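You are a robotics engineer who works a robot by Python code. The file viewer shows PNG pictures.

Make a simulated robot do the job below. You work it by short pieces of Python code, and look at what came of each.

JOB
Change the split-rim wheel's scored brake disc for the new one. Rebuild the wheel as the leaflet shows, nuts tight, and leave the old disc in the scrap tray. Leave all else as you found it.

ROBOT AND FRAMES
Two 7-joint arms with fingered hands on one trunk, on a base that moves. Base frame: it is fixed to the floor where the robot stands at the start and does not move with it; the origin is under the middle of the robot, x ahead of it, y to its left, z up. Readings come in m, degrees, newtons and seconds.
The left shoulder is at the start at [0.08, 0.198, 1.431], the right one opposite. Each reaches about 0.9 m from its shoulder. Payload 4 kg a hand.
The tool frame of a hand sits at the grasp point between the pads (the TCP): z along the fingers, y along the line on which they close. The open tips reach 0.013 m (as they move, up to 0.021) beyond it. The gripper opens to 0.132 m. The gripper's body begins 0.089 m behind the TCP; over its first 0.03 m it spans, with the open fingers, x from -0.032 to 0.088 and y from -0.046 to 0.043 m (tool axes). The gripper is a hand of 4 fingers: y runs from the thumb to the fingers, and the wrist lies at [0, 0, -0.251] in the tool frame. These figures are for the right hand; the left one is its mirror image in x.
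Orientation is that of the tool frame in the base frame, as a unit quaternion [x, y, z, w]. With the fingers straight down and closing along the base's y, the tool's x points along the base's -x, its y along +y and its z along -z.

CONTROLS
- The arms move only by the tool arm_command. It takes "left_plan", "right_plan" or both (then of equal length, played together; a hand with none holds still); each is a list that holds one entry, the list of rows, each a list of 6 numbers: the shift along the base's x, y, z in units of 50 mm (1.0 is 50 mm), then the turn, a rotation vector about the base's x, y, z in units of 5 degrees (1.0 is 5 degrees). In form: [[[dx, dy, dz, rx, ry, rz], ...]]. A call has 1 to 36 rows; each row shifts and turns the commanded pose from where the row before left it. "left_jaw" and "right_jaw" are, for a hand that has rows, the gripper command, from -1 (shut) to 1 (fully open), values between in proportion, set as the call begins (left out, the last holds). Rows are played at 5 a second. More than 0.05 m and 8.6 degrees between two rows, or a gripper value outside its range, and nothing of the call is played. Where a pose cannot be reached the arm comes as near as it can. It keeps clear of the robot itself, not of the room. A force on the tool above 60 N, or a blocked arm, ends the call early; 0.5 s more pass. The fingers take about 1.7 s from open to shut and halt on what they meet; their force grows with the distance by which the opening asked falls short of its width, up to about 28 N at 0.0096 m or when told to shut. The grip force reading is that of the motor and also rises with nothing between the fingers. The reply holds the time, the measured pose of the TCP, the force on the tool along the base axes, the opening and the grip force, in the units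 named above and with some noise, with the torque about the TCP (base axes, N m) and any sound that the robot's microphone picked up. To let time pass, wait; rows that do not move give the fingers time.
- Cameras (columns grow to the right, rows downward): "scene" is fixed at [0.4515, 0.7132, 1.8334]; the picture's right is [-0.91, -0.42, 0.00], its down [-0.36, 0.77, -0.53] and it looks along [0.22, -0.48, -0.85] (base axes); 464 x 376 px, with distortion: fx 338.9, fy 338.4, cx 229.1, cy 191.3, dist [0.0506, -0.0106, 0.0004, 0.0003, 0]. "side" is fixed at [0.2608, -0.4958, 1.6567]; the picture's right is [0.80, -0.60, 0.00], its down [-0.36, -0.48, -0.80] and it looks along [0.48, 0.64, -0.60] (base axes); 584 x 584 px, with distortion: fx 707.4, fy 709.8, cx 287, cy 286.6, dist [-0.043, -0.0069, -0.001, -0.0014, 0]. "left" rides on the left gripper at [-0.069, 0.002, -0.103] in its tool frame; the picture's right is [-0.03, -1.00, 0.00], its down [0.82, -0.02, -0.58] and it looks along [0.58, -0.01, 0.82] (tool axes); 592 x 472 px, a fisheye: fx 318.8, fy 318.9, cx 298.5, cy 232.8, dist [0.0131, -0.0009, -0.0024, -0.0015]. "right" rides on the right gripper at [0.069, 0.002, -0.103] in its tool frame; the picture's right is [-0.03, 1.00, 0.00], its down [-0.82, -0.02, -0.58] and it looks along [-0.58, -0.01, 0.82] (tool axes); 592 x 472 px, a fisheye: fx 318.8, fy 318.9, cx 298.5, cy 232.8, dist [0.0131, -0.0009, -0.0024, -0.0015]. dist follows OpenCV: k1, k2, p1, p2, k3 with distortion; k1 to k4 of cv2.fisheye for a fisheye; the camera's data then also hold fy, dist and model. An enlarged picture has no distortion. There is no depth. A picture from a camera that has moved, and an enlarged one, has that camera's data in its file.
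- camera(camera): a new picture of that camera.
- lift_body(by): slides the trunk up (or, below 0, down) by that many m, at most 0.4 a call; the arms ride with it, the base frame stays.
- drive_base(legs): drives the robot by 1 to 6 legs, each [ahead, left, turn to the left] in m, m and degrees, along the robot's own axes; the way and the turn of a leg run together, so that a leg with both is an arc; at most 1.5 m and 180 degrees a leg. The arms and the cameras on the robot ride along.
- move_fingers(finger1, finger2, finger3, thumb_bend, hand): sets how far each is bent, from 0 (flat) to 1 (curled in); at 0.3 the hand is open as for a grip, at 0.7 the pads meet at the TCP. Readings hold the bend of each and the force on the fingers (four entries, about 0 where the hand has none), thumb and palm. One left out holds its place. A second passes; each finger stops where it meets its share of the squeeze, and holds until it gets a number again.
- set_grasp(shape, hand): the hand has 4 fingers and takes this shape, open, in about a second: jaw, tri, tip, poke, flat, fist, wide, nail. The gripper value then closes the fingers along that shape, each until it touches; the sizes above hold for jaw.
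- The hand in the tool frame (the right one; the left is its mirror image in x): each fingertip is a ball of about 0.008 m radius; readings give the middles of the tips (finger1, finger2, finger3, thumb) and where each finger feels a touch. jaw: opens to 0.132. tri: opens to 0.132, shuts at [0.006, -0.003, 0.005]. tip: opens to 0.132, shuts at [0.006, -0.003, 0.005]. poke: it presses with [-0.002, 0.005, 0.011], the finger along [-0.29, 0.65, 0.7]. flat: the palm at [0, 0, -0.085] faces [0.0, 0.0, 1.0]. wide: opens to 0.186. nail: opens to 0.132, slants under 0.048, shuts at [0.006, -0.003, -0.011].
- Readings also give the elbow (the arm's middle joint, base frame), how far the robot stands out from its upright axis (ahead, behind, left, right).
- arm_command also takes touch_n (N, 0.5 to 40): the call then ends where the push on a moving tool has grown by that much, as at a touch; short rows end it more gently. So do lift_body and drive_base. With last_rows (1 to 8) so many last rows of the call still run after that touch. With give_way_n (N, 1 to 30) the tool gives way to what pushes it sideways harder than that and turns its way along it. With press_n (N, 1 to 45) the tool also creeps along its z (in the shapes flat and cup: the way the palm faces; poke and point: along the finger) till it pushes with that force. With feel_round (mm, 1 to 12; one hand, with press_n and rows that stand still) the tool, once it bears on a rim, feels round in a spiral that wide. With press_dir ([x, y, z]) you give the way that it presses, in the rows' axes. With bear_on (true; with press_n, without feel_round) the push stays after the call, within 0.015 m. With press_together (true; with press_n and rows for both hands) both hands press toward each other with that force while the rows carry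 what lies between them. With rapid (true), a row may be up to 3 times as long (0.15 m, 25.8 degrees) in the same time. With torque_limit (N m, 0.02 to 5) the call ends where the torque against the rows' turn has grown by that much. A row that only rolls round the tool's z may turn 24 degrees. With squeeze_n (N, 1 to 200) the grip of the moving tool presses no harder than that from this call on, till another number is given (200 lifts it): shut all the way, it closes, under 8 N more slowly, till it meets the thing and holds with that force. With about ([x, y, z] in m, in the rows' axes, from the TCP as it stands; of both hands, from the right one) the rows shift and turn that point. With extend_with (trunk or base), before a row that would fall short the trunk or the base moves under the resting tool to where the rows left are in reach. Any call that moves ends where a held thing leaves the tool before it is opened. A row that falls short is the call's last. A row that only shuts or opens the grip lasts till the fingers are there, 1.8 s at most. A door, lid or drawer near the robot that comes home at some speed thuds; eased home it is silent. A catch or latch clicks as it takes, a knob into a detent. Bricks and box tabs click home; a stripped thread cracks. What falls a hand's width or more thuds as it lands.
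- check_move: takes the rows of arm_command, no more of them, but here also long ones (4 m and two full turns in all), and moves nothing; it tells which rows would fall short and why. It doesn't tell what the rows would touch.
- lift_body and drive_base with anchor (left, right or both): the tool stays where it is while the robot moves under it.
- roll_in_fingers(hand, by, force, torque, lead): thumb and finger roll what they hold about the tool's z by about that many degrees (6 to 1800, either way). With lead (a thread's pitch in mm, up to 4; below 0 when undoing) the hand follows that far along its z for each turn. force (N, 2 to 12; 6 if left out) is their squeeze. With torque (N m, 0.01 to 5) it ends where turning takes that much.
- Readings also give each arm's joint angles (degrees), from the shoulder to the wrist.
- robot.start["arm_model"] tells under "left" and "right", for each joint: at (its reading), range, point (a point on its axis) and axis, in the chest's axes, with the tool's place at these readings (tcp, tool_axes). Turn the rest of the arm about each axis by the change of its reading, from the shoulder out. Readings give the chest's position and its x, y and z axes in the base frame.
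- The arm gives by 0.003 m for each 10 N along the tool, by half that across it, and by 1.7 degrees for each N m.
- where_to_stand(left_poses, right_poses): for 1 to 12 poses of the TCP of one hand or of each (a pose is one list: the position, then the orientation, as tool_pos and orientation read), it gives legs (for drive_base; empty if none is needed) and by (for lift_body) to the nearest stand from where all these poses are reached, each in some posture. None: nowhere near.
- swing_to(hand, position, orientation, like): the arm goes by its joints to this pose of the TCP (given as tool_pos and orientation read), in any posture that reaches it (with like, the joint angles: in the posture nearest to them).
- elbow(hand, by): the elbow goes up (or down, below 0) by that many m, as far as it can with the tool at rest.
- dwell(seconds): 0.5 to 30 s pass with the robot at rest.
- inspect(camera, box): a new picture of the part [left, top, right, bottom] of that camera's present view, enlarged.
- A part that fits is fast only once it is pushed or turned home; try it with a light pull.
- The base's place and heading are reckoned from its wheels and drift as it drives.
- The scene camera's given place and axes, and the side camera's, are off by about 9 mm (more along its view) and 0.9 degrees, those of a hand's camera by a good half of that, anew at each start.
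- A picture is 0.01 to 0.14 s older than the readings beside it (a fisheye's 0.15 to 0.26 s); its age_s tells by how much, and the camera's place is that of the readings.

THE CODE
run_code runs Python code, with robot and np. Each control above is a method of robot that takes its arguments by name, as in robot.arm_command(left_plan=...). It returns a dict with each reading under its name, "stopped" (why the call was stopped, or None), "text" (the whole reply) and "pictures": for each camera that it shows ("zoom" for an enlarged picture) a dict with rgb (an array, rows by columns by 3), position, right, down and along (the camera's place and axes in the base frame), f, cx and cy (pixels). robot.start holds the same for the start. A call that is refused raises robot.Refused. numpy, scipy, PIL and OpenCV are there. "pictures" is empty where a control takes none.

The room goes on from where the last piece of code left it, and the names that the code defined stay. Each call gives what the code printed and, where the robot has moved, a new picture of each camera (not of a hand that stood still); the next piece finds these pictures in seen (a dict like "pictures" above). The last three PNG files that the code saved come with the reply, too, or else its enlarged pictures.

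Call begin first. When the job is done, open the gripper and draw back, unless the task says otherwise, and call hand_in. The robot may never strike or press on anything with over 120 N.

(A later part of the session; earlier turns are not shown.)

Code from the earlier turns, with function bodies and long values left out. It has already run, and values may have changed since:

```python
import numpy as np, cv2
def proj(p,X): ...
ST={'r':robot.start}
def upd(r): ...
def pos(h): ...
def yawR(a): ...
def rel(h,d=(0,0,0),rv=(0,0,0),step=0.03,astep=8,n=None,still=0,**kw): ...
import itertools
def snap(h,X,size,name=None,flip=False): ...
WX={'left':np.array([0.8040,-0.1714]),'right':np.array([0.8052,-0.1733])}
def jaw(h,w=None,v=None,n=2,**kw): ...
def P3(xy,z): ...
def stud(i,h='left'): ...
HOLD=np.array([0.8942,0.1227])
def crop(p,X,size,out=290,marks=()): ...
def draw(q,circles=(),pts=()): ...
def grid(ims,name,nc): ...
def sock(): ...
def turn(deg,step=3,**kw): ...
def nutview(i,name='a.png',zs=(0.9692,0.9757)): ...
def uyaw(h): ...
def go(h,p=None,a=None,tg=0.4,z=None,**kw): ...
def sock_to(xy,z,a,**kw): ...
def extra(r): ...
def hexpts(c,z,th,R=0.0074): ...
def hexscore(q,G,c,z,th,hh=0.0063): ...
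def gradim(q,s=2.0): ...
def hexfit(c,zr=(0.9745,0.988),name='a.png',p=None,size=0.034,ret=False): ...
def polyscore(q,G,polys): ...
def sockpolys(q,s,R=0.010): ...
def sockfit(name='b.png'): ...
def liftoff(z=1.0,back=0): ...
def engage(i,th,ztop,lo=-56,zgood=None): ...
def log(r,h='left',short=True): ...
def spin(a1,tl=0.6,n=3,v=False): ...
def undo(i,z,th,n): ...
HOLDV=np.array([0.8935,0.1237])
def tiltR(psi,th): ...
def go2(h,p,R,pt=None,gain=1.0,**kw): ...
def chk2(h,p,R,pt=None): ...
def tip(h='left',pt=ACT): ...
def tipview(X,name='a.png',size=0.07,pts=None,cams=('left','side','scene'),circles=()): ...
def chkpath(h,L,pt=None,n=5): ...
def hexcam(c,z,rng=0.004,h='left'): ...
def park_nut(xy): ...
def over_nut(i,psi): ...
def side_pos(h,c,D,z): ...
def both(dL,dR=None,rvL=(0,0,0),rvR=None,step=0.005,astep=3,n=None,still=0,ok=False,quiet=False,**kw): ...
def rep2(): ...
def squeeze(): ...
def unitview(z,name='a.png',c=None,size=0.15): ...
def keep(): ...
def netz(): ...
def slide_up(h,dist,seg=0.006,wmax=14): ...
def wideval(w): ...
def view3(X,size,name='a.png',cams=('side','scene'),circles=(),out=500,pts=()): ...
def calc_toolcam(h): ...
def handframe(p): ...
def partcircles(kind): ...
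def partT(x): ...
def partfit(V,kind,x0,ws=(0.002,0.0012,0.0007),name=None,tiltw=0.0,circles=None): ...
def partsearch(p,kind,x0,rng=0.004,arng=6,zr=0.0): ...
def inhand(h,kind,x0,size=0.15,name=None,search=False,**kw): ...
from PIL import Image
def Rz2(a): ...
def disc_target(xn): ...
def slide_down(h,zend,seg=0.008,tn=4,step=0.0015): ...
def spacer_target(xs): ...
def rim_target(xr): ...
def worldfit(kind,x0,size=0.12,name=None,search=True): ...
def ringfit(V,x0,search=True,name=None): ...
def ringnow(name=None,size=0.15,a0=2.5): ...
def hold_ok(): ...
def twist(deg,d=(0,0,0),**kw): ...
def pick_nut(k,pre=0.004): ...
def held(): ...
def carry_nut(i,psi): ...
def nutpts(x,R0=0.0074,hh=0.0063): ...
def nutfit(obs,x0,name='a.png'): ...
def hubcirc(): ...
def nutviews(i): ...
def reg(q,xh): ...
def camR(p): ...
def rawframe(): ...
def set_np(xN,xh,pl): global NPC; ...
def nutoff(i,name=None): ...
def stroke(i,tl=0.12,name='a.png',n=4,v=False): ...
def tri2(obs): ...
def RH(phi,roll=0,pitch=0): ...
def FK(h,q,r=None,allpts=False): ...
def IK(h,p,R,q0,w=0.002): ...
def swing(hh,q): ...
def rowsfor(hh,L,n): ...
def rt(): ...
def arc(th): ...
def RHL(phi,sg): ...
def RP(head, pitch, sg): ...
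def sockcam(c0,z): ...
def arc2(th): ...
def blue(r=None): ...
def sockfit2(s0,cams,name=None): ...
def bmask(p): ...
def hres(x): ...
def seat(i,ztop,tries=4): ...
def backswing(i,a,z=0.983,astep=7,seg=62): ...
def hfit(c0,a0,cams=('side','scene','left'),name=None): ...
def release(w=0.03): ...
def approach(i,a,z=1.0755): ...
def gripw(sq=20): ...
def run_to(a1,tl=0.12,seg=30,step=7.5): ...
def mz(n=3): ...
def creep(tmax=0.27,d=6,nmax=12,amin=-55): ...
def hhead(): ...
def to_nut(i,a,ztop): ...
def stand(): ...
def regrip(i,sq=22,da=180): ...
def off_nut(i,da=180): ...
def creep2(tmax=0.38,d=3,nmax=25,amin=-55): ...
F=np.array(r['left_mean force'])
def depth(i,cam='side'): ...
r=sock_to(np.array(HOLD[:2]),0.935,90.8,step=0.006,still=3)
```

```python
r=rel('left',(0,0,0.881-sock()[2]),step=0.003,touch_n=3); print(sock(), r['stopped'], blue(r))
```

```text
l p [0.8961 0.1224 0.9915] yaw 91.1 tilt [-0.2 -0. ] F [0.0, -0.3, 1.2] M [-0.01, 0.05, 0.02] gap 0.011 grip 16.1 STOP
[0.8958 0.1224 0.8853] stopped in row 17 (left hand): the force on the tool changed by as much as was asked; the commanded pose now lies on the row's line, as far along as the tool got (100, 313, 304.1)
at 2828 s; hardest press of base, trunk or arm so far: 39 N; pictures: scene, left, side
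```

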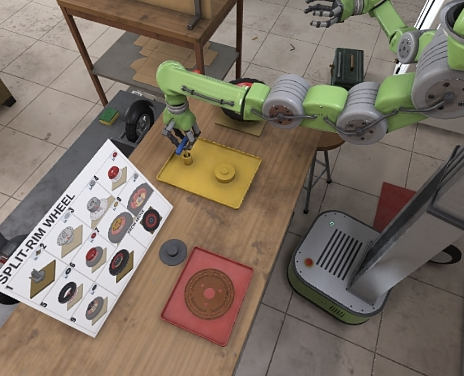

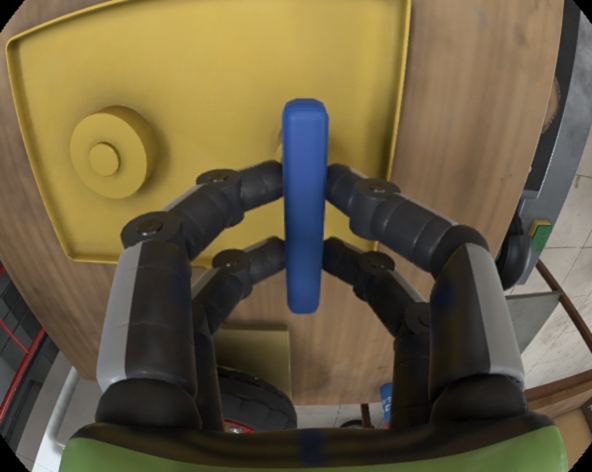

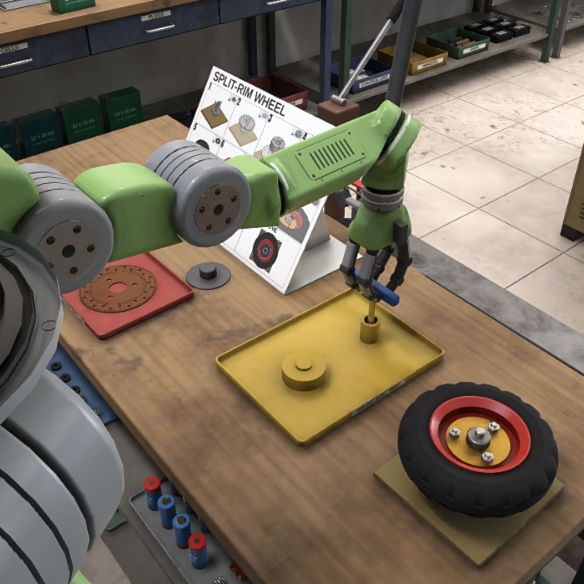

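```python
rel('left',(-0.001,0.0005,0),n=1,still=1,quiet=True)
jaw('left',0.022,n=5,quiet=True); jaw('left',0.04,n=3,quiet=True)
r=go('left',None,None,z=1.06,step=0.008,still=2)
x=hfit(P3(HOLDV,0.9898),91,name='a.png')
```

```text
l p [0.8931 0.1231 1.0614] yaw 91.0 tilt [0. 0.] F [-0.4, -0.7, -0.4] M [-0.03, 0.0, 0.01] gap 0.039 grip 0.2 
handle [0.8933 0.1237 0.9898] heading 91.9 pitch 0.4 med res 0.24
at 2834 s; hardest press of base, trunk or arm so far: 39 N; pictures: scene, left, side, a.png
```

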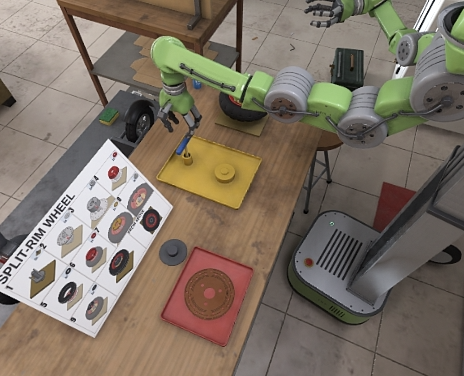

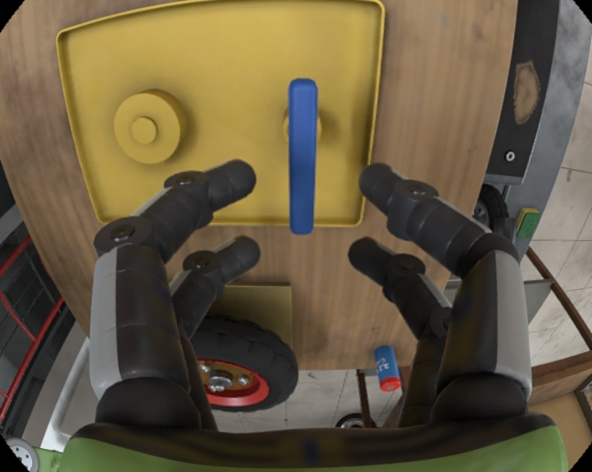

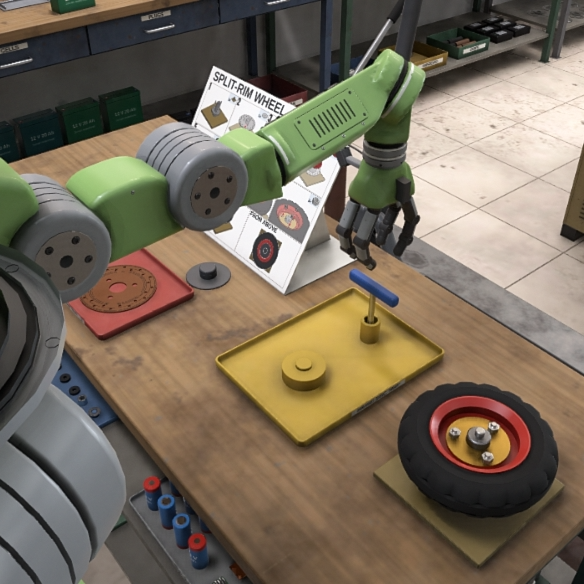

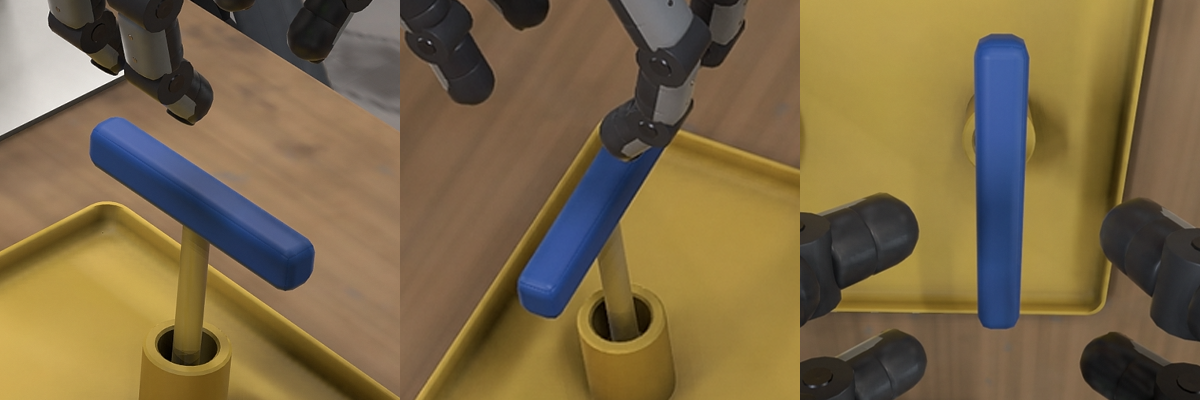

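```python
r=go('left',(0.78,0.05,1.10),91,step=0.03,still=1)
p=robot.inspect(camera='scene',box=[0,135,200,340])['pictures']['zoom']; Image.fromarray(np.asarray(p['rgb']).astype(np.uint8)).resize((1160,1188),Image.LANCZOS).save('a.png')
XC=np.array([0.7756,0.4348,0.892])
grid([crop(snap(c,XC,sz),XC,0.11,out=480)['rgb'] for c,sz in (('side',0.2),('scene',0.2))],'b.png',2)
```

```text
l p [0.7801 0.0497 1.0994] yaw 91.0 tilt [0. 0.] F [0.9, -0.4, 0.2] M [0.01, 0.02, 0.02] gap 0.039 grip 0.0
at 2835 s; hardest press of base, trunk or arm so far: 39 N; pictures: scene, left, side, a.png, b.png
```

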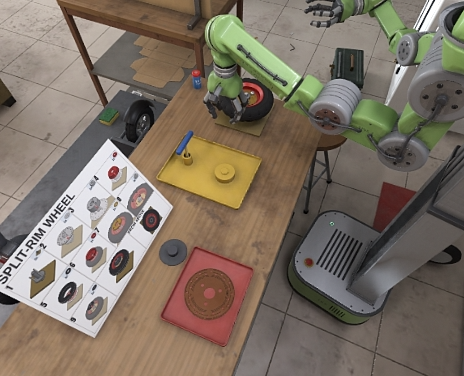

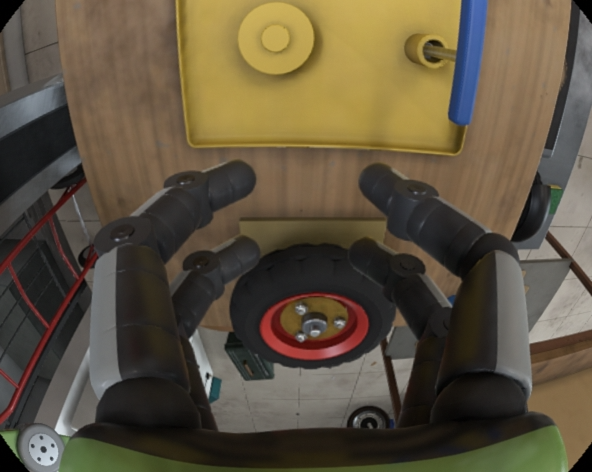

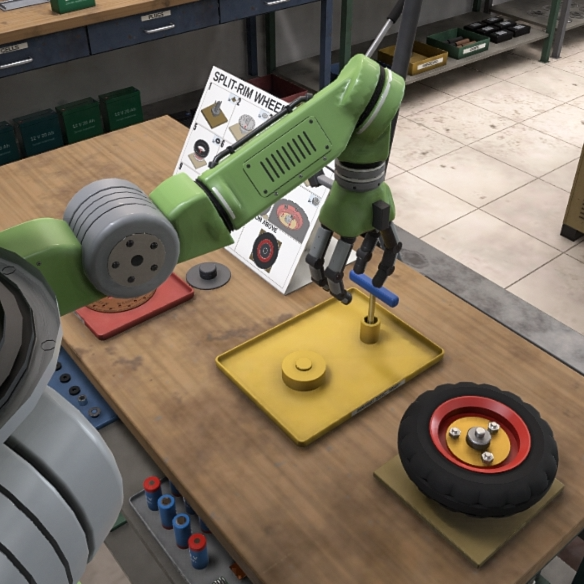

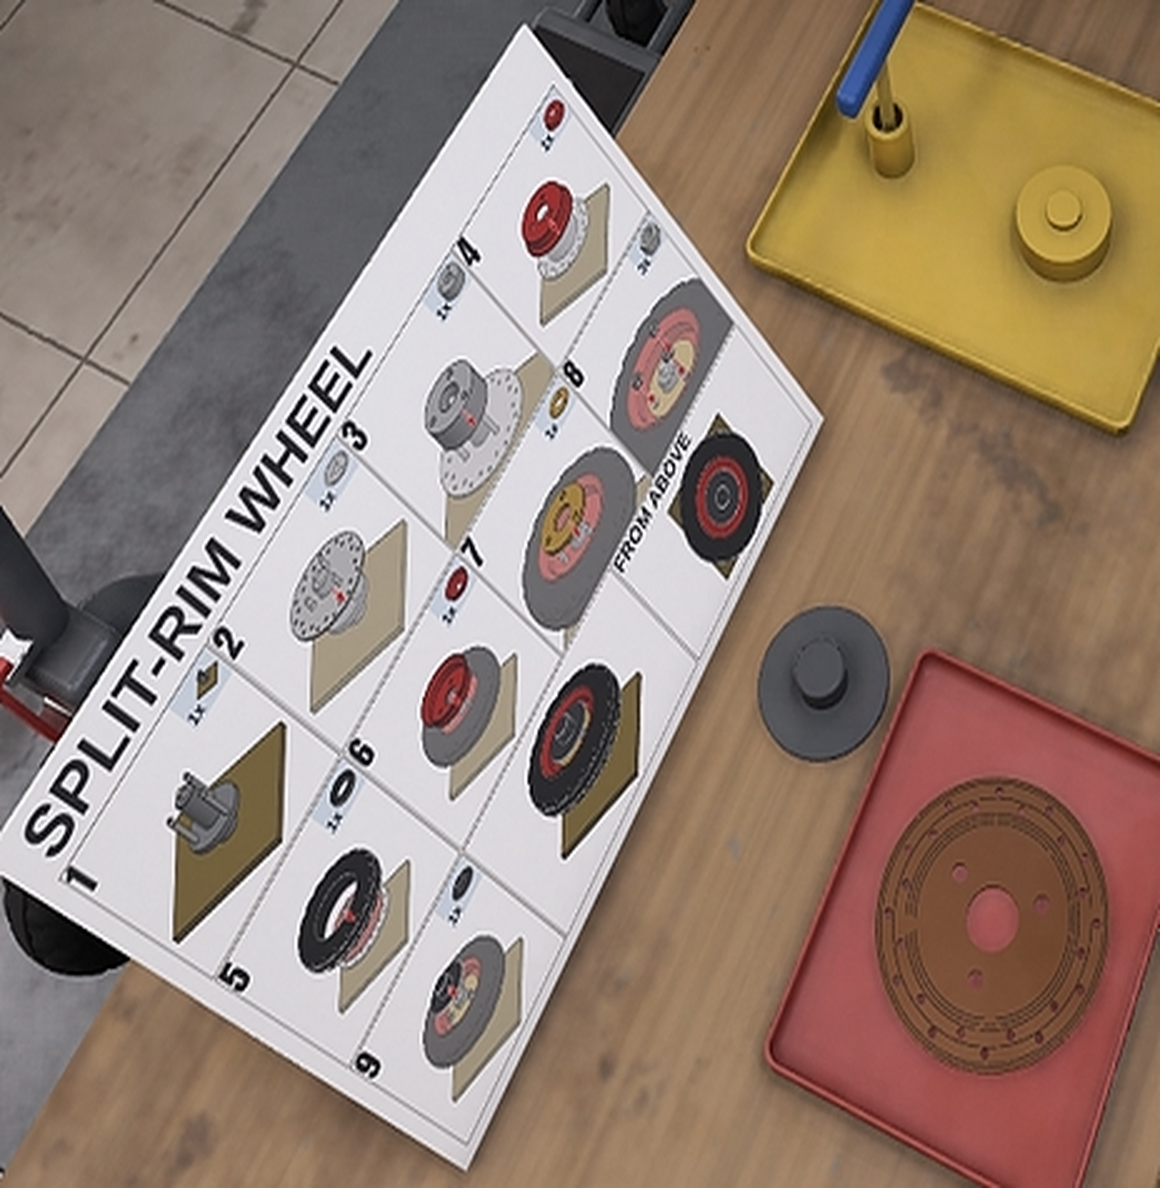

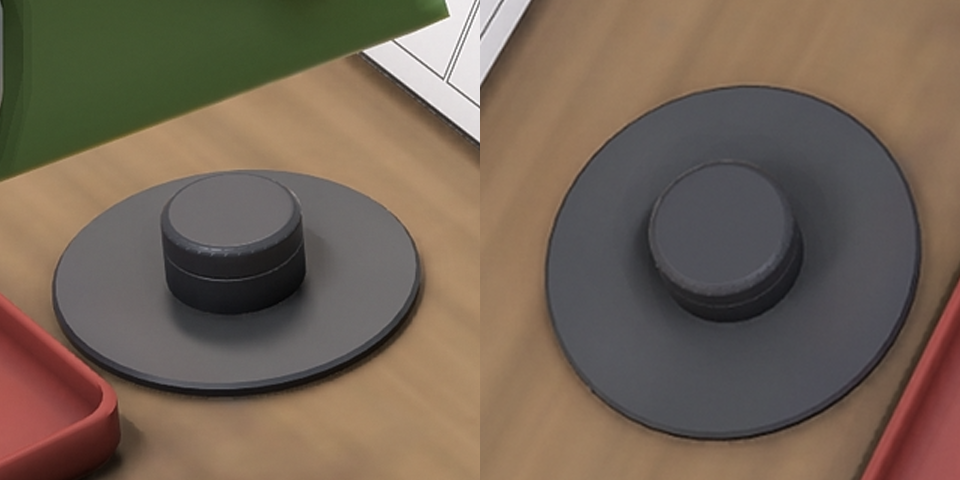

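```python
def capfit(c0,cams=('side','scene'),name='a.png',rng=0.004,zfree=True):
    # c0: middle of the knob top
    Q=[crop(snap(c,c0-[0,0,0.01],{'side':0.14,'scene':0.2}.get(c,0.14)),c0-[0,0,0.01],0.11,out=440) for c in cams]
    def polys(q,s):
        v=q['position']-s; a0=np.arctan2(v[1],v[0]); out=[]
        for rr,dz,a in ((0.0418,-0.0175,a0+np.linspace(1.4,4.88,40)),(0.0420,-0.0195,a0+np.linspace(-1.4,1.4,36)),(0.0155,-0.017,a0+np.linspace(-1.3,1.3,14))):
            out.append(np.stack([s[0]+rr*np.cos(a),s[1]+rr*np.sin(a),np.full(len(a),s[2]+dz)],1))
        return out
    s=np.array(c0,float)
    for sig,rg,st in ((3.0,rng,0.001),(1.3,0.0009,0.0003)):
        Gs=[gradim(q,sig) for q in Q]; g=np.arange(-rg,rg+1e-6,st)
        best=max(((sum(polyscore(q,G,polys(q,s+d)) for q,G in zip(Q,Gs)),tuple(d)) for d in map(np.array,itertools.product(g,g,g if zfree else [0]))))
        s=s+np.array(best[1])
    if name: grid([draw(q,[np.vstack(polys(q,s)),(s,0.0135)]) for q in Q],name,len(Q))
    print('cap knob top',s.round(4)); return s
print(chkpath('left',[((0.775,0.3,1.06),yawR(91)),((0.7756,0.4348,0.96),yawR(91)),((0.7756,0.4348,0.897),yawR(91))]))
r=go('left',(0.775,0.30,1.06),91,step=0.03); r=go('left',(0.7756,0.4348,0.98),91,step=0.02,still=2)
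CP=capfit(np.array([0.7756,0.4348,0.9007]),cams=('side','scene','left'))
```

```text
every row is in reach
l p [0.7732 0.3006 1.0587] yaw 91.1 tilt [0. 0.] F [0.2, 0.9, 0.3] M [-0.03, 0.0, -0.03] gap 0.039 grip 0.1 
l p [0.7743 0.4342 0.979 ] yaw 91.1 tilt [-0.1 -0.1] F [-0.4, 0.0, 0.3] M [0.01, 0.02, -0.01] gap 0.039 grip 0.0 
cap knob top [0.7743 0.4345 0.8996]
at 2841 s; hardest press of base, trunk or arm so far: 39 N; pictures: scene, right, left, side, a.png
```

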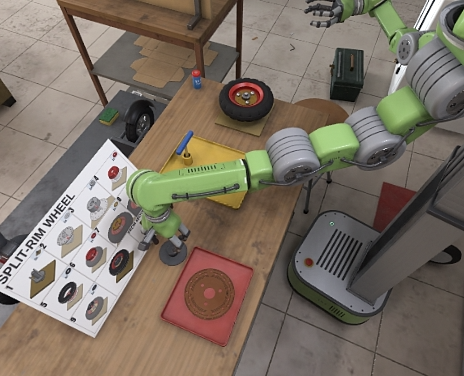

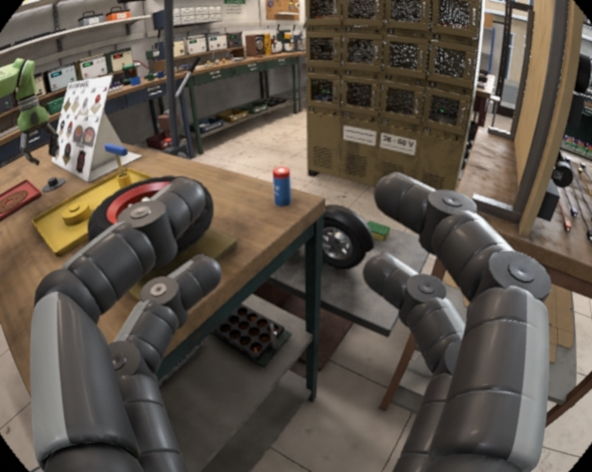

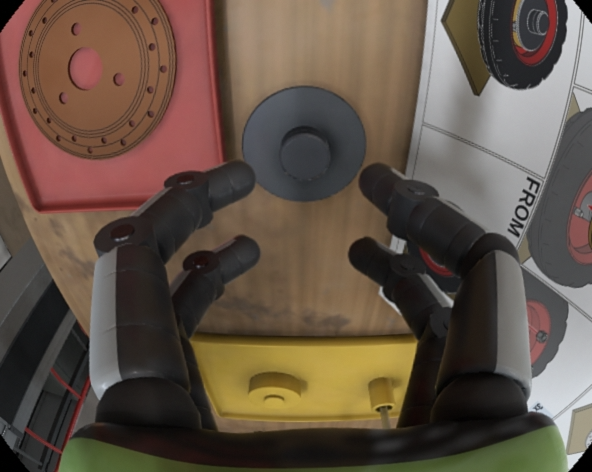

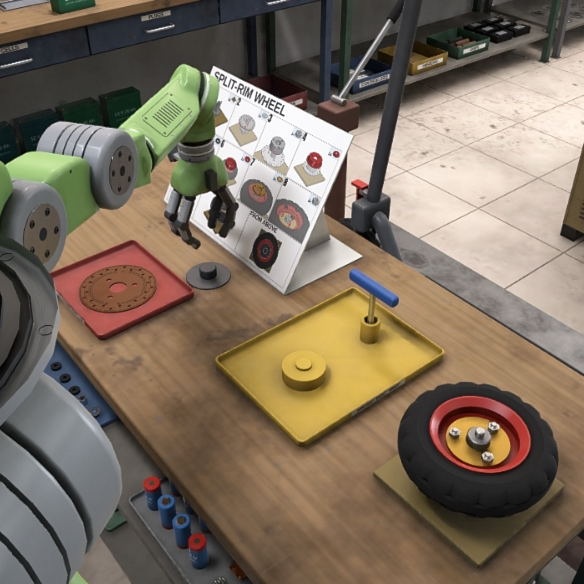

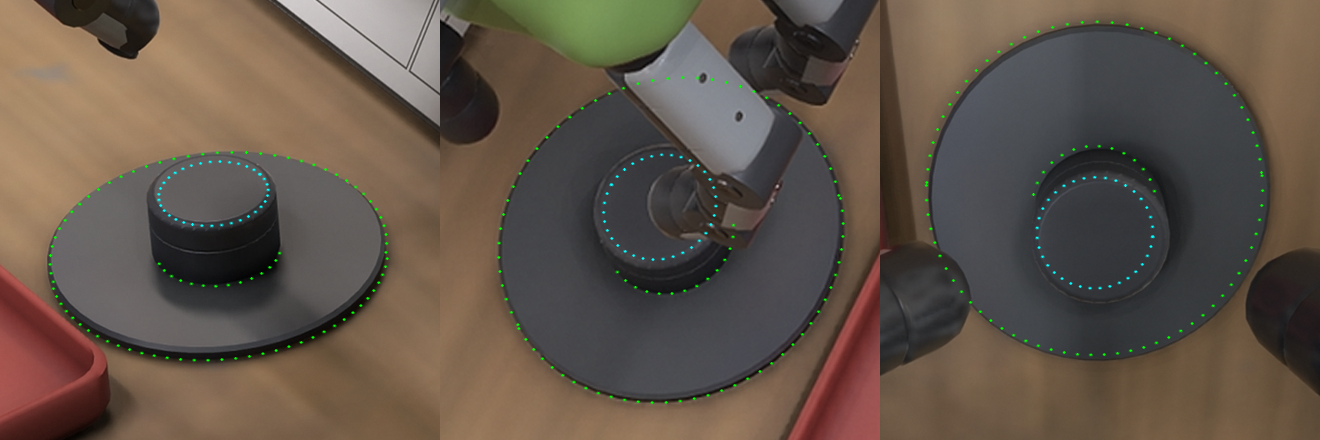

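```python
jaw('left',0.034,n=3,quiet=True)
r=go('left',(0.7754,0.434,0.925),91,step=0.01,still=2)
r=go('left',(0.7754,0.434,0.8995),91,step=0.003,touch_n=2.5)
print(r['stopped'])
r=jaw('left',v=-1,n=8,squeeze_n=9); print(r['left_finger forces'],r['left_fingertips'],r['left_touch'])
```

```text
l p [0.7741 0.4331 0.9231] yaw 90.6 tilt [-0.2 -0.2] F [-0.6, 0.0, 0.0] M [-0.02, 0.01, 0.03] gap 0.0341 grip 0.1 
l p [0.7747 0.434  0.8989] yaw 91.1 tilt [-0.2 -0. ] F [-0.5, 0.1, 0.8] M [0.0, 0.01, -0.01] gap 0.0341 grip 0.0 
None
l p [0.7748 0.4341 0.8989] yaw 91.1 tilt [-0.2 -0. ] F [0.5, 0.9, -0.5] M [0.03, -0.02, -0.02] gap 0.0079 grip 9.3 
[7.0, 8.3, 6.8, 0.0, 8.2, 0.0] [[-0.0182, 0.0104, 0.0043], [0.0178, 0.0102, 0.0036], [0.0175, -0.0112, 0.0045], [-0.0191, -0.0097, 0.0039]] [[-0.0131, 0.0073, 0.004], [0.0137, 0.0067, 0.0048], [0.0135, -0.0083, 0.0041], [-0.0145, -0.0075, 0.0044]]
at 2848 s; hardest press of base, trunk or arm so far: 39 N; pictures: scene, right, left, side
```

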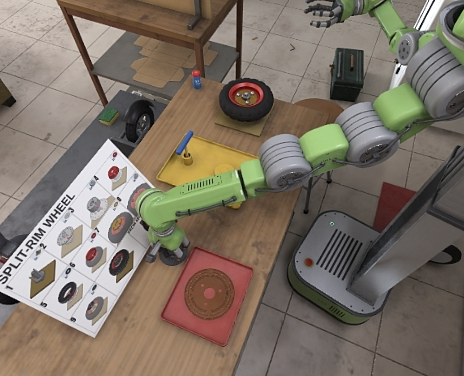

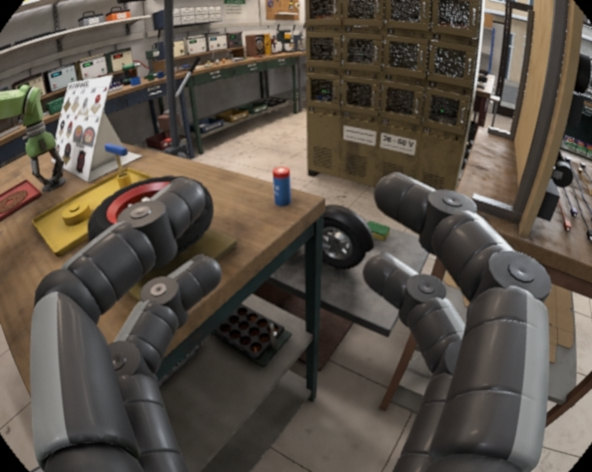

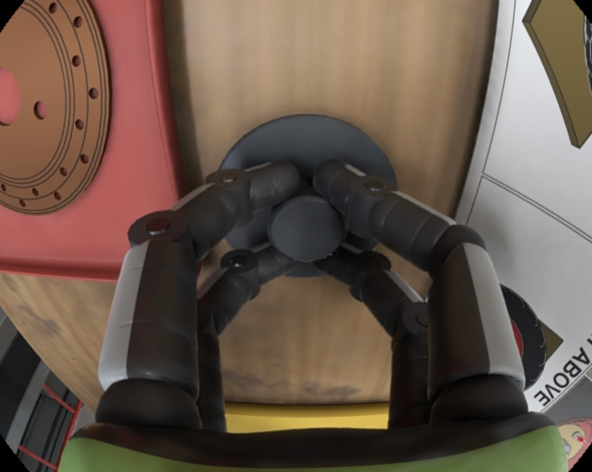

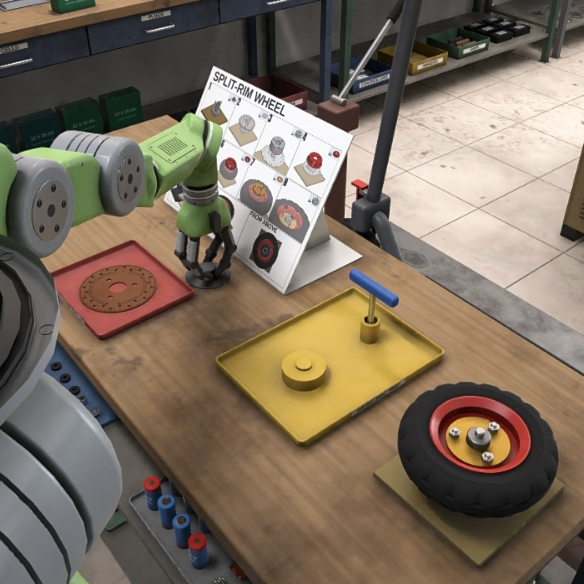

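```python
r=rel('left',(0,0,0.02),step=0.004,still=2)
s=capfit(pos('left')+[0,0,0.001],cams=('side','scene'),name='a.png'); print((s-pos('left'))*1000, r['left_finger forces'])
```

```text
l p [0.7752 0.4343 0.919 ] yaw 91.1 tilt [-0.2 -0. ] F [-0.8, -0.2, -0.6] M [0.01, 0.03, -0.03] gap 0.0075 grip 8.6 
cap knob top [0.7742 0.4349 0.9211]
[-1.   0.6  2.1] [7.8, 8.3, 7.5, 0.0, 8.1, 0.1]
at 2850 s; hardest press of base, trunk or arm so far: 39 N; pictures: scene, left, side, a.png
```

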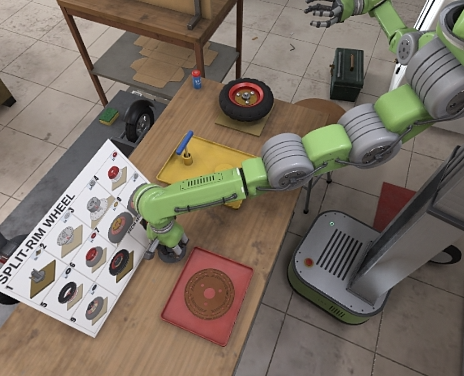

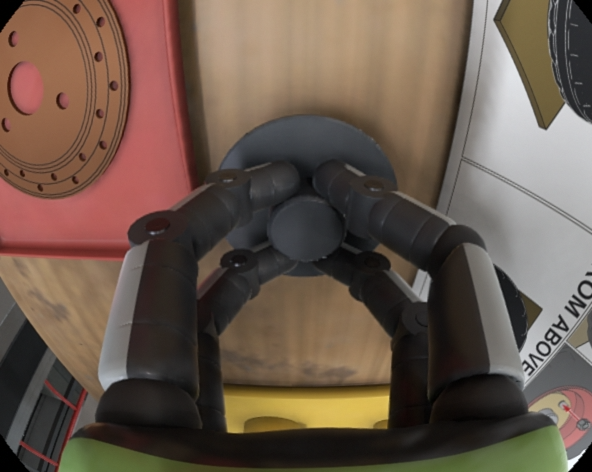

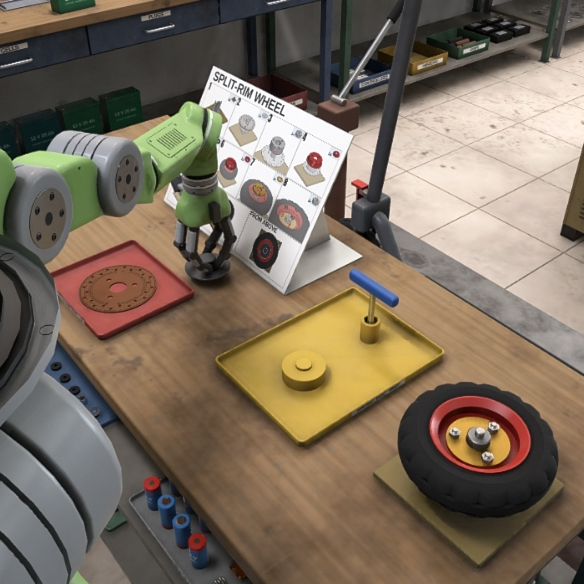

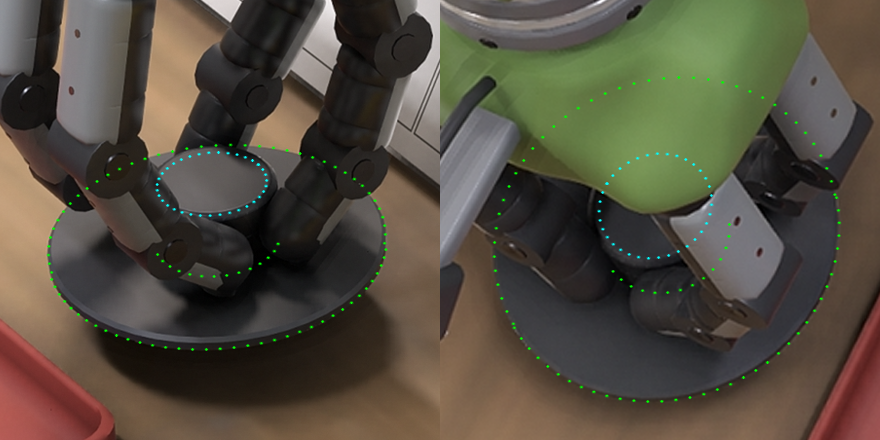

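```python
W=np.array(WX['left'][:2])
r=go('left',(0.77,0.42,1.05),91,step=0.012,quiet=True)
r=go('left',(0.78,0.10,1.06),91,step=0.02,quiet=True)
r=go('left',P3(W,1.05),91,step=0.02,quiet=True)
r=go('left',P3(W,1.02),91,step=0.008,still=3); print(r['left_finger forces'])
s=capfit(pos('left')+[0,0,0.002],cams=('side','scene'),name='a.png'); print((s-pos('left'))*1000,(s[:2]-W)*1000, np.mean([stud(i) for i in range(3)],0))
```

```text
l p [ 0.8049 -0.1713  1.0209] yaw 91.1 tilt [ 0.1 -0.1] F [-0.3, 0.7, -0.6] M [-0.01, -0.01, -0.01] gap 0.007 grip 9.0 
[13.5, 12.4, 11.0, 0.0, 8.6, 0.1]
cap knob top [ 0.8059 -0.17    1.0216]
[1.  1.3 0.7] [1.2 2.1] [ 0.8047 -0.1721]
at 2862 s; hardest press of base, trunk or arm so far: 39 N; pictures: scene, right, left, side, a.png
```

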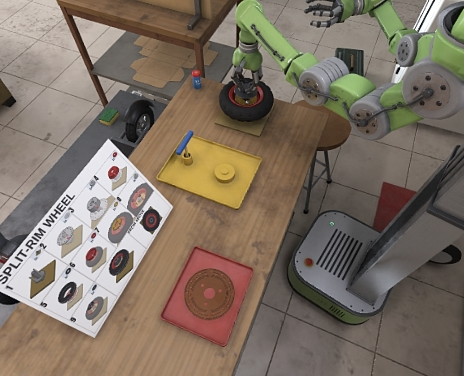

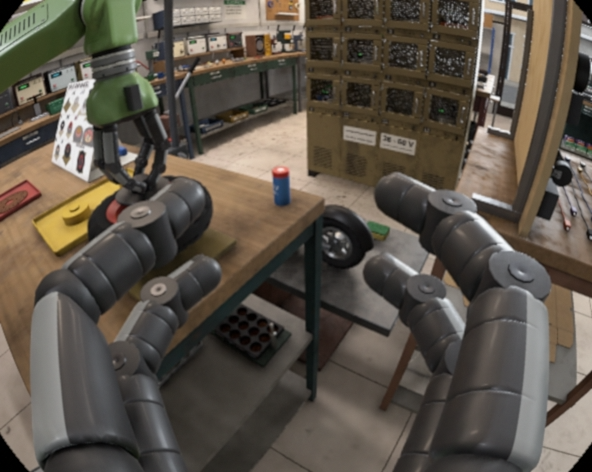

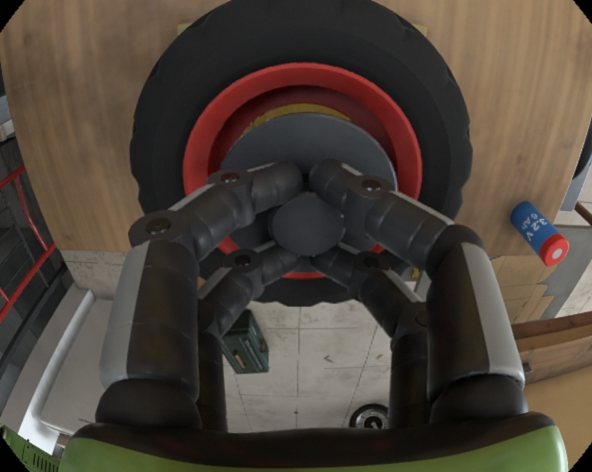

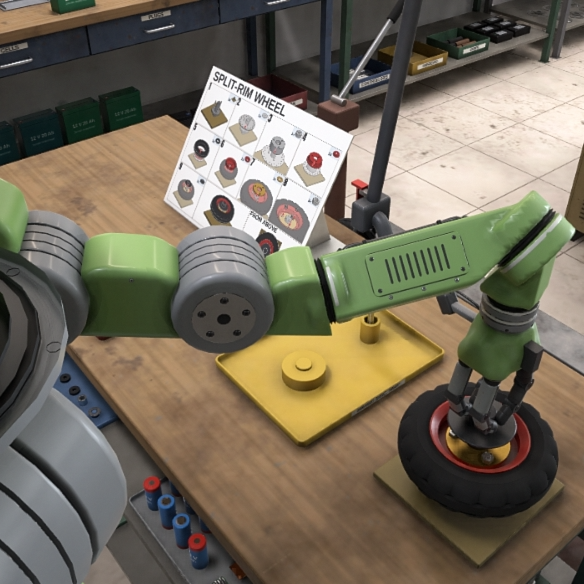

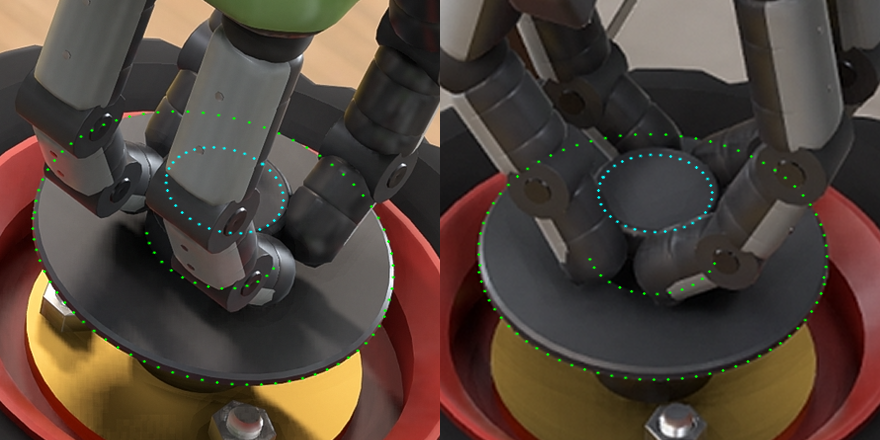

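```python
e=W-s[:2]
rel('left',(e[0],e[1],-0.008),n=4,still=3,quiet=True)
for k in range(3):
    s=capfit(pos('left')+[0.001,0.001,0.001],cams=('side','scene'),name='a.png',rng=0.003); e=W-s[:2]; print(e*1000)
    if np.linalg.norm(e)<0.0006: break
    rel('left',(e[0]*0.8,e[1]*0.8,-0.0005),n=2,still=3,quiet=True)
r=rel('left',(0,0,0.996-pos('left')[2]),step=0.0015,touch_n=4); print(r['text'][:200])
s=capfit(pos('left')+[0.0,0.0,0.002],cams=('side','scene'),name='a.png',rng=0.003); print((s[:2]-W)*1000)
```

```text
cap knob top [ 0.8046 -0.1729  1.0142]
[0.1 0.8]
cap knob top [ 0.8048 -0.1724  1.0143]
[-0.1  0.3]
l p [ 0.8044 -0.1739  1.0005] yaw 91.1 tilt [ 0.2 -0.2] F [-1.2, -1.6, 0.4] M [-0.02, 0.01, 0.0] gap 0.007 grip 9.3 STOP
clock: 2867.7
left_tool_pos: [0.8044, -0.1739, 1.0005]
left_orientation: [0.714, -0.7, 0.002, 0.0]
left_wrist_force: [-1.2, -1.6, 0.4]
left_moment: [-0.02, 0.01, 0.0]
left_finger_gap: 0.007
left_grip_
cap knob top [ 0.8051 -0.1716  1.0034]
[0.4 0.5]
at 2868 s; hardest press of base, trunk or arm so far: 39 N; pictures: scene, left, side, a.png
```

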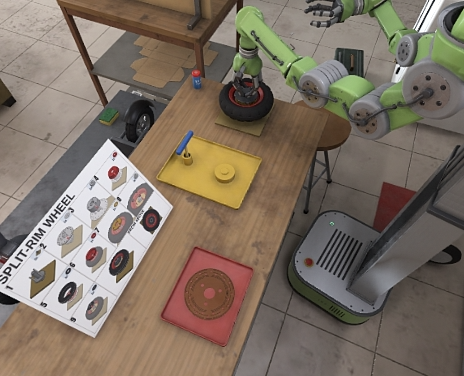

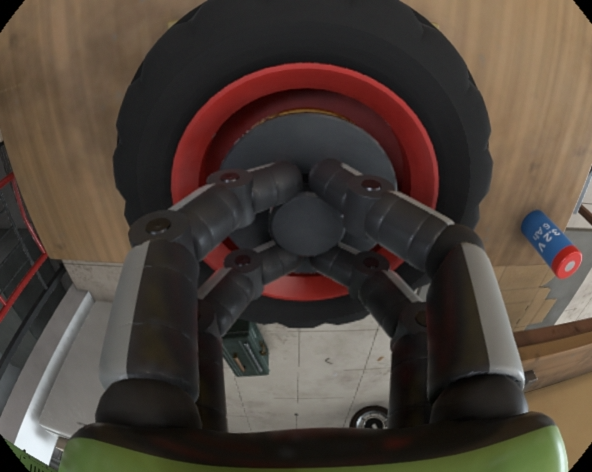

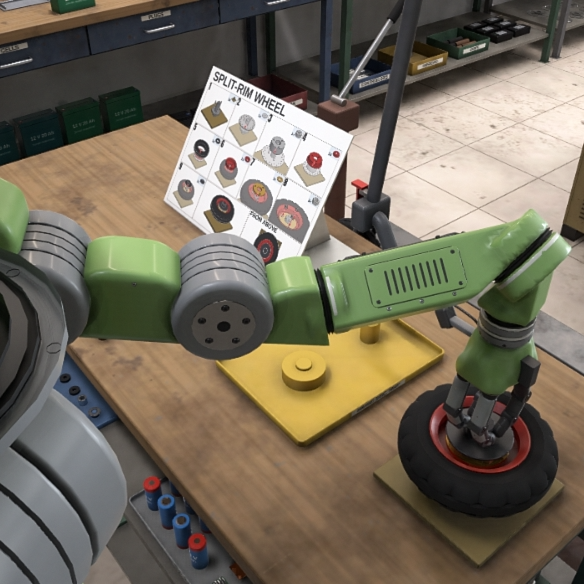

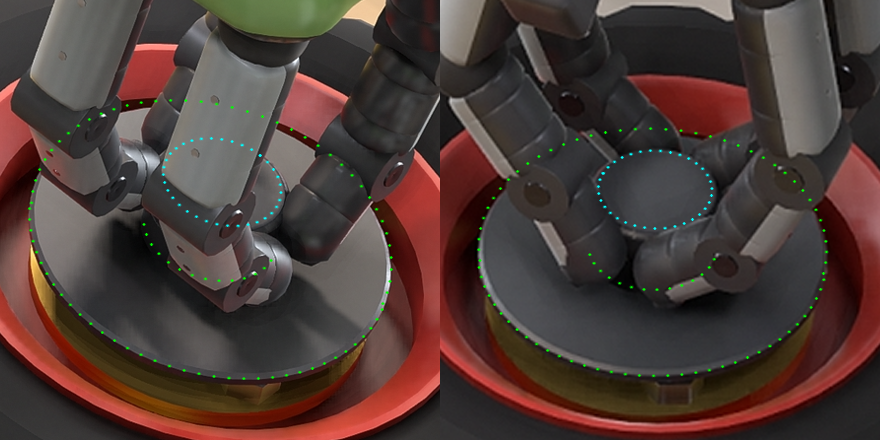

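```python
r=rel('left',(-0.0002,-0.0003,-0.007),step=0.001,touch_n=14); print(r['text'])
s=capfit(np.array([*W,1.002]),cams=('side','scene'),name='a.png',rng=0.003); print((s[:2]-W)*1000)
```

```text
l p [ 0.8047 -0.1739  0.9997] yaw 91.1 tilt [ 0.2 -0.2] F [-2.6, 2.5, 12.3] M [0.0, 0.09, 0.0] gap 0.0068 grip 8.8 
clock: 2869.5
left_tool_pos: [0.8047, -0.1739, 0.9997]
left_orientation: [0.714, -0.701, 0.003, 0.0]
left_wrist_force: [-2.6, 2.5, 12.3]
left_moment: [0.0, 0.09, 0.0]
left_finger_gap: 0.0068
left_grip_force: 8.8
left_shape: jaw
left_bend: [0.7, 0.7, 0.69, 0.68]
left_finger forces: [17.0, 14.4, 11.7, 0.0, 9.2, 0.0]
left_fingertips: [[-0.0187, 0.0102, 0.0042], [0.018, 0.008, 0.0039], [0.0181, -0.0096, 0.0046], [-0.0201, -0.0089, 0.0046]]
left_touch: [[-0.0145, 0.0067, 0.0071], [0.0143, 0.0061, 0.0058], [0.0135, -0.0083, 0.0057], [-0.0155, -0.0066, 0.0042]]
left_joint angles: [-19.1, 31.0, 34.4, 34.3, 137.3, 123.2, -12.7]
left_elbow: [0.5336, -0.0248, 1.2353]
right_tool_pos: [0.6996, -0.5208, 1.1207]
right_orientation: [0.675, 0.213, 0.673, -0.214]
right_wrist_force: [0.3, 1.1, -0.7]
right_moment: [0.01, 0.03, 0.01]
right_finger_gap: 0.0605
right_grip_force: 0.1
right_shape: jaw
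right_bend: [0.52, 0.52, 0.52, 0.51]
right_finger forces: [0.0, 0.1, 0.0, 0.0, 0.0, 0.0]
right_fingertips: [[0.0178, 0.0377, 0.0058], [-0.0182, 0.037, 0.0052], [-0.0181, -0.0376, 0.005], [0.0176, -0.0382, 0.0049]]
right_joint angles: [46.6, 3.0, 37.0, 52.5, -126.4, 111.7, 146.2]
right_elbow: [0.3228, -0.4087, 1.1419]
left joints allow a turn about the tool's z of: [160.0, -190.0]
trunk travel left (down, up): [-0.826, 0.014]
robot x, y, heading: [0.1993, -0.078, -9.8]
stands out: [0.67, 0.275, 0.283, 0.583]
chest position: [0.199, -0.0824, 1.4163]
chest axes: [[0.9853, -0.1709, -0.0008], [0.1709, 0.9853, 0.001], [0.0006, -0.0011, 1.0]]
hardest press of base, trunk or arm so far: 39 N
stops so far: 2
cap knob top [ 0.8051 -0.1721  1.0033]
[0.4 0. ]
at 2870 s; hardest press of base, trunk or arm so far: 39 N; pictures: scene, right, side, a.png
```

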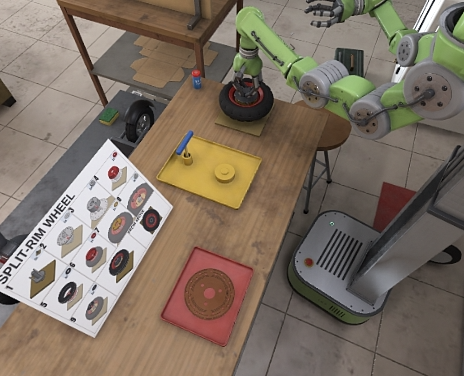

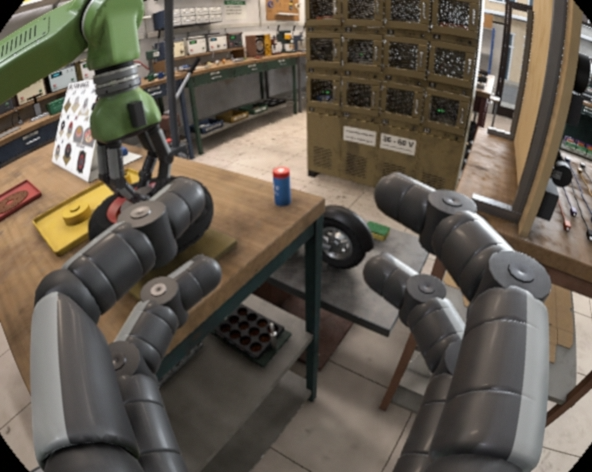

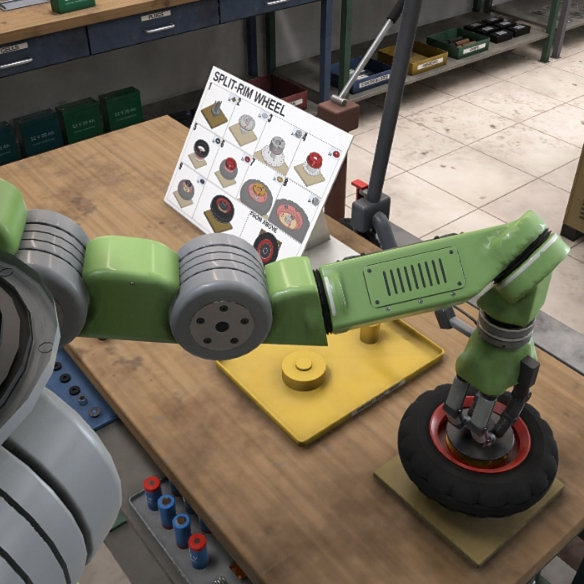

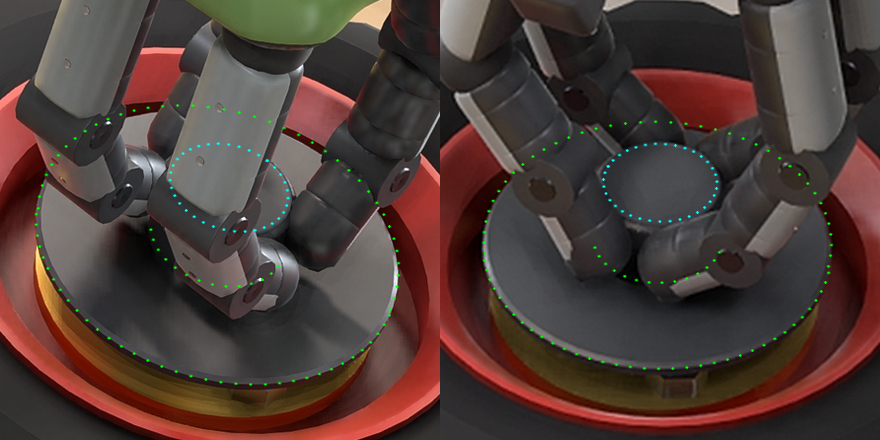

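```python
r=rel('left',(-0.0003,0.0003,-0.006),step=0.001,touch_n=13); print([l for l in r['text'].split('\n') if not l.startswith(('right_','left_'))], r['left_touch'])
s=capfit(np.array([*W,1.002]),cams=('side','scene'),name='a.png',rng=0.003); print((s[:2]-W)*1000)
```

```text
> heard: snap
l p [ 0.8048 -0.1734  0.9984] yaw 91.1 tilt [ 0.5 -0.3] F [-4.5, 5.1, 23.0] M [0.06, 0.13, -0.04] gap 0.0076 grip 8.8 
['clock: 2871.3', "left joints allow a turn about the tool's z of: [170.0, -190.0]", 'trunk travel left (down, up): [-0.826, 0.014]', 'robot x, y, heading: [0.1993, -0.078, -9.8]', 'stands out: [0.67, 0.275, 0.283, 0.582]', 'chest position: [0.1971, -0.081, 1.4162]', 'chest axes: [[0.9853, -0.1709, 0.0014], [0.1709, 0.9853, 0.0007], [-0.0015, -0.0005, 1.0]]', 'heard: snap', 'hardest press of base, trunk or arm so far: 39 N', 'stops so far: 2'] [[-0.0138, 0.0078, 0.0079], [0.014, 0.0063, 0.007], [0.0141, -0.0072, 0.0062], [-0.0142, -0.0057, 0.0039]]
cap knob top [ 0.805  -0.1721  1.0033]
[0.3 0. ]
at 2871 s; hardest press of base, trunk or arm so far: 39 N; pictures: scene, side, a.png
```

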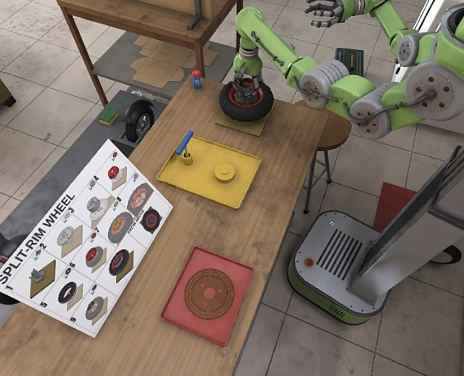

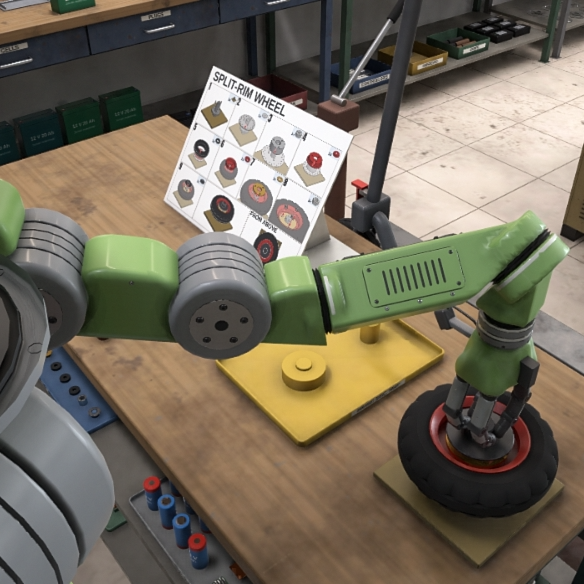

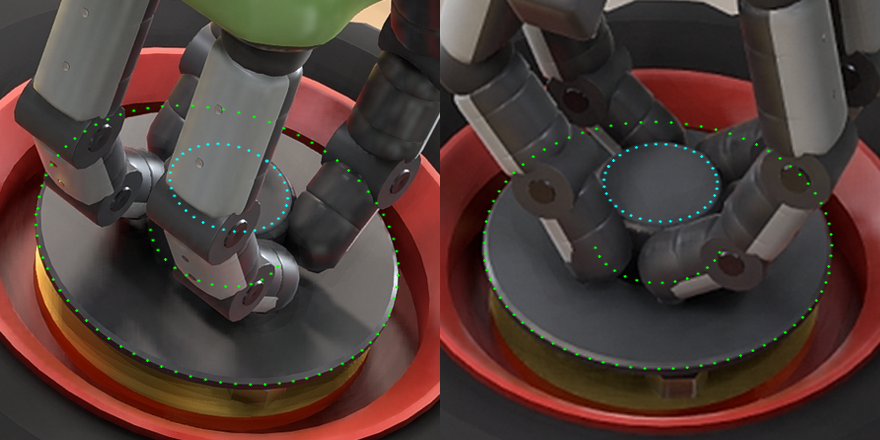

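```python
for k in range(8):
    r=upd(robot.dwell(seconds=0.5)); F=r['left_mean force']
    if F[2]<1.5: break
    rel('left',(0,0,min(0.004,F[2]*0.0003)),step=0.002,still=1,quiet=True)
print(F,pos('left'))
r=jaw('left',0.05,n=8,squeeze_n=200); print(r['left_finger forces'],r['left_fingertips'])
```

```text
[-0.63, -2.04, 0.33] [ 0.8034 -0.1724  0.9995]
l p [ 0.8038 -0.172   0.9995] yaw 91.1 tilt [ 0.1 -0.1] F [-0.4, 0.5, -0.5] M [0.02, -0.03, -0.01] gap 0.051 grip 0.2 
[0.1, 0.1, 0.0, 0.0, 0.0, 0.1] [[-0.0175, 0.0331, 0.0049], [0.0186, 0.034, 0.005], [0.0176, -0.0332, 0.0047], [-0.0177, -0.0337, 0.0043]]
at 2881 s; hardest press of base, trunk or arm so far: 39 N; pictures: scene, right, left, side
```

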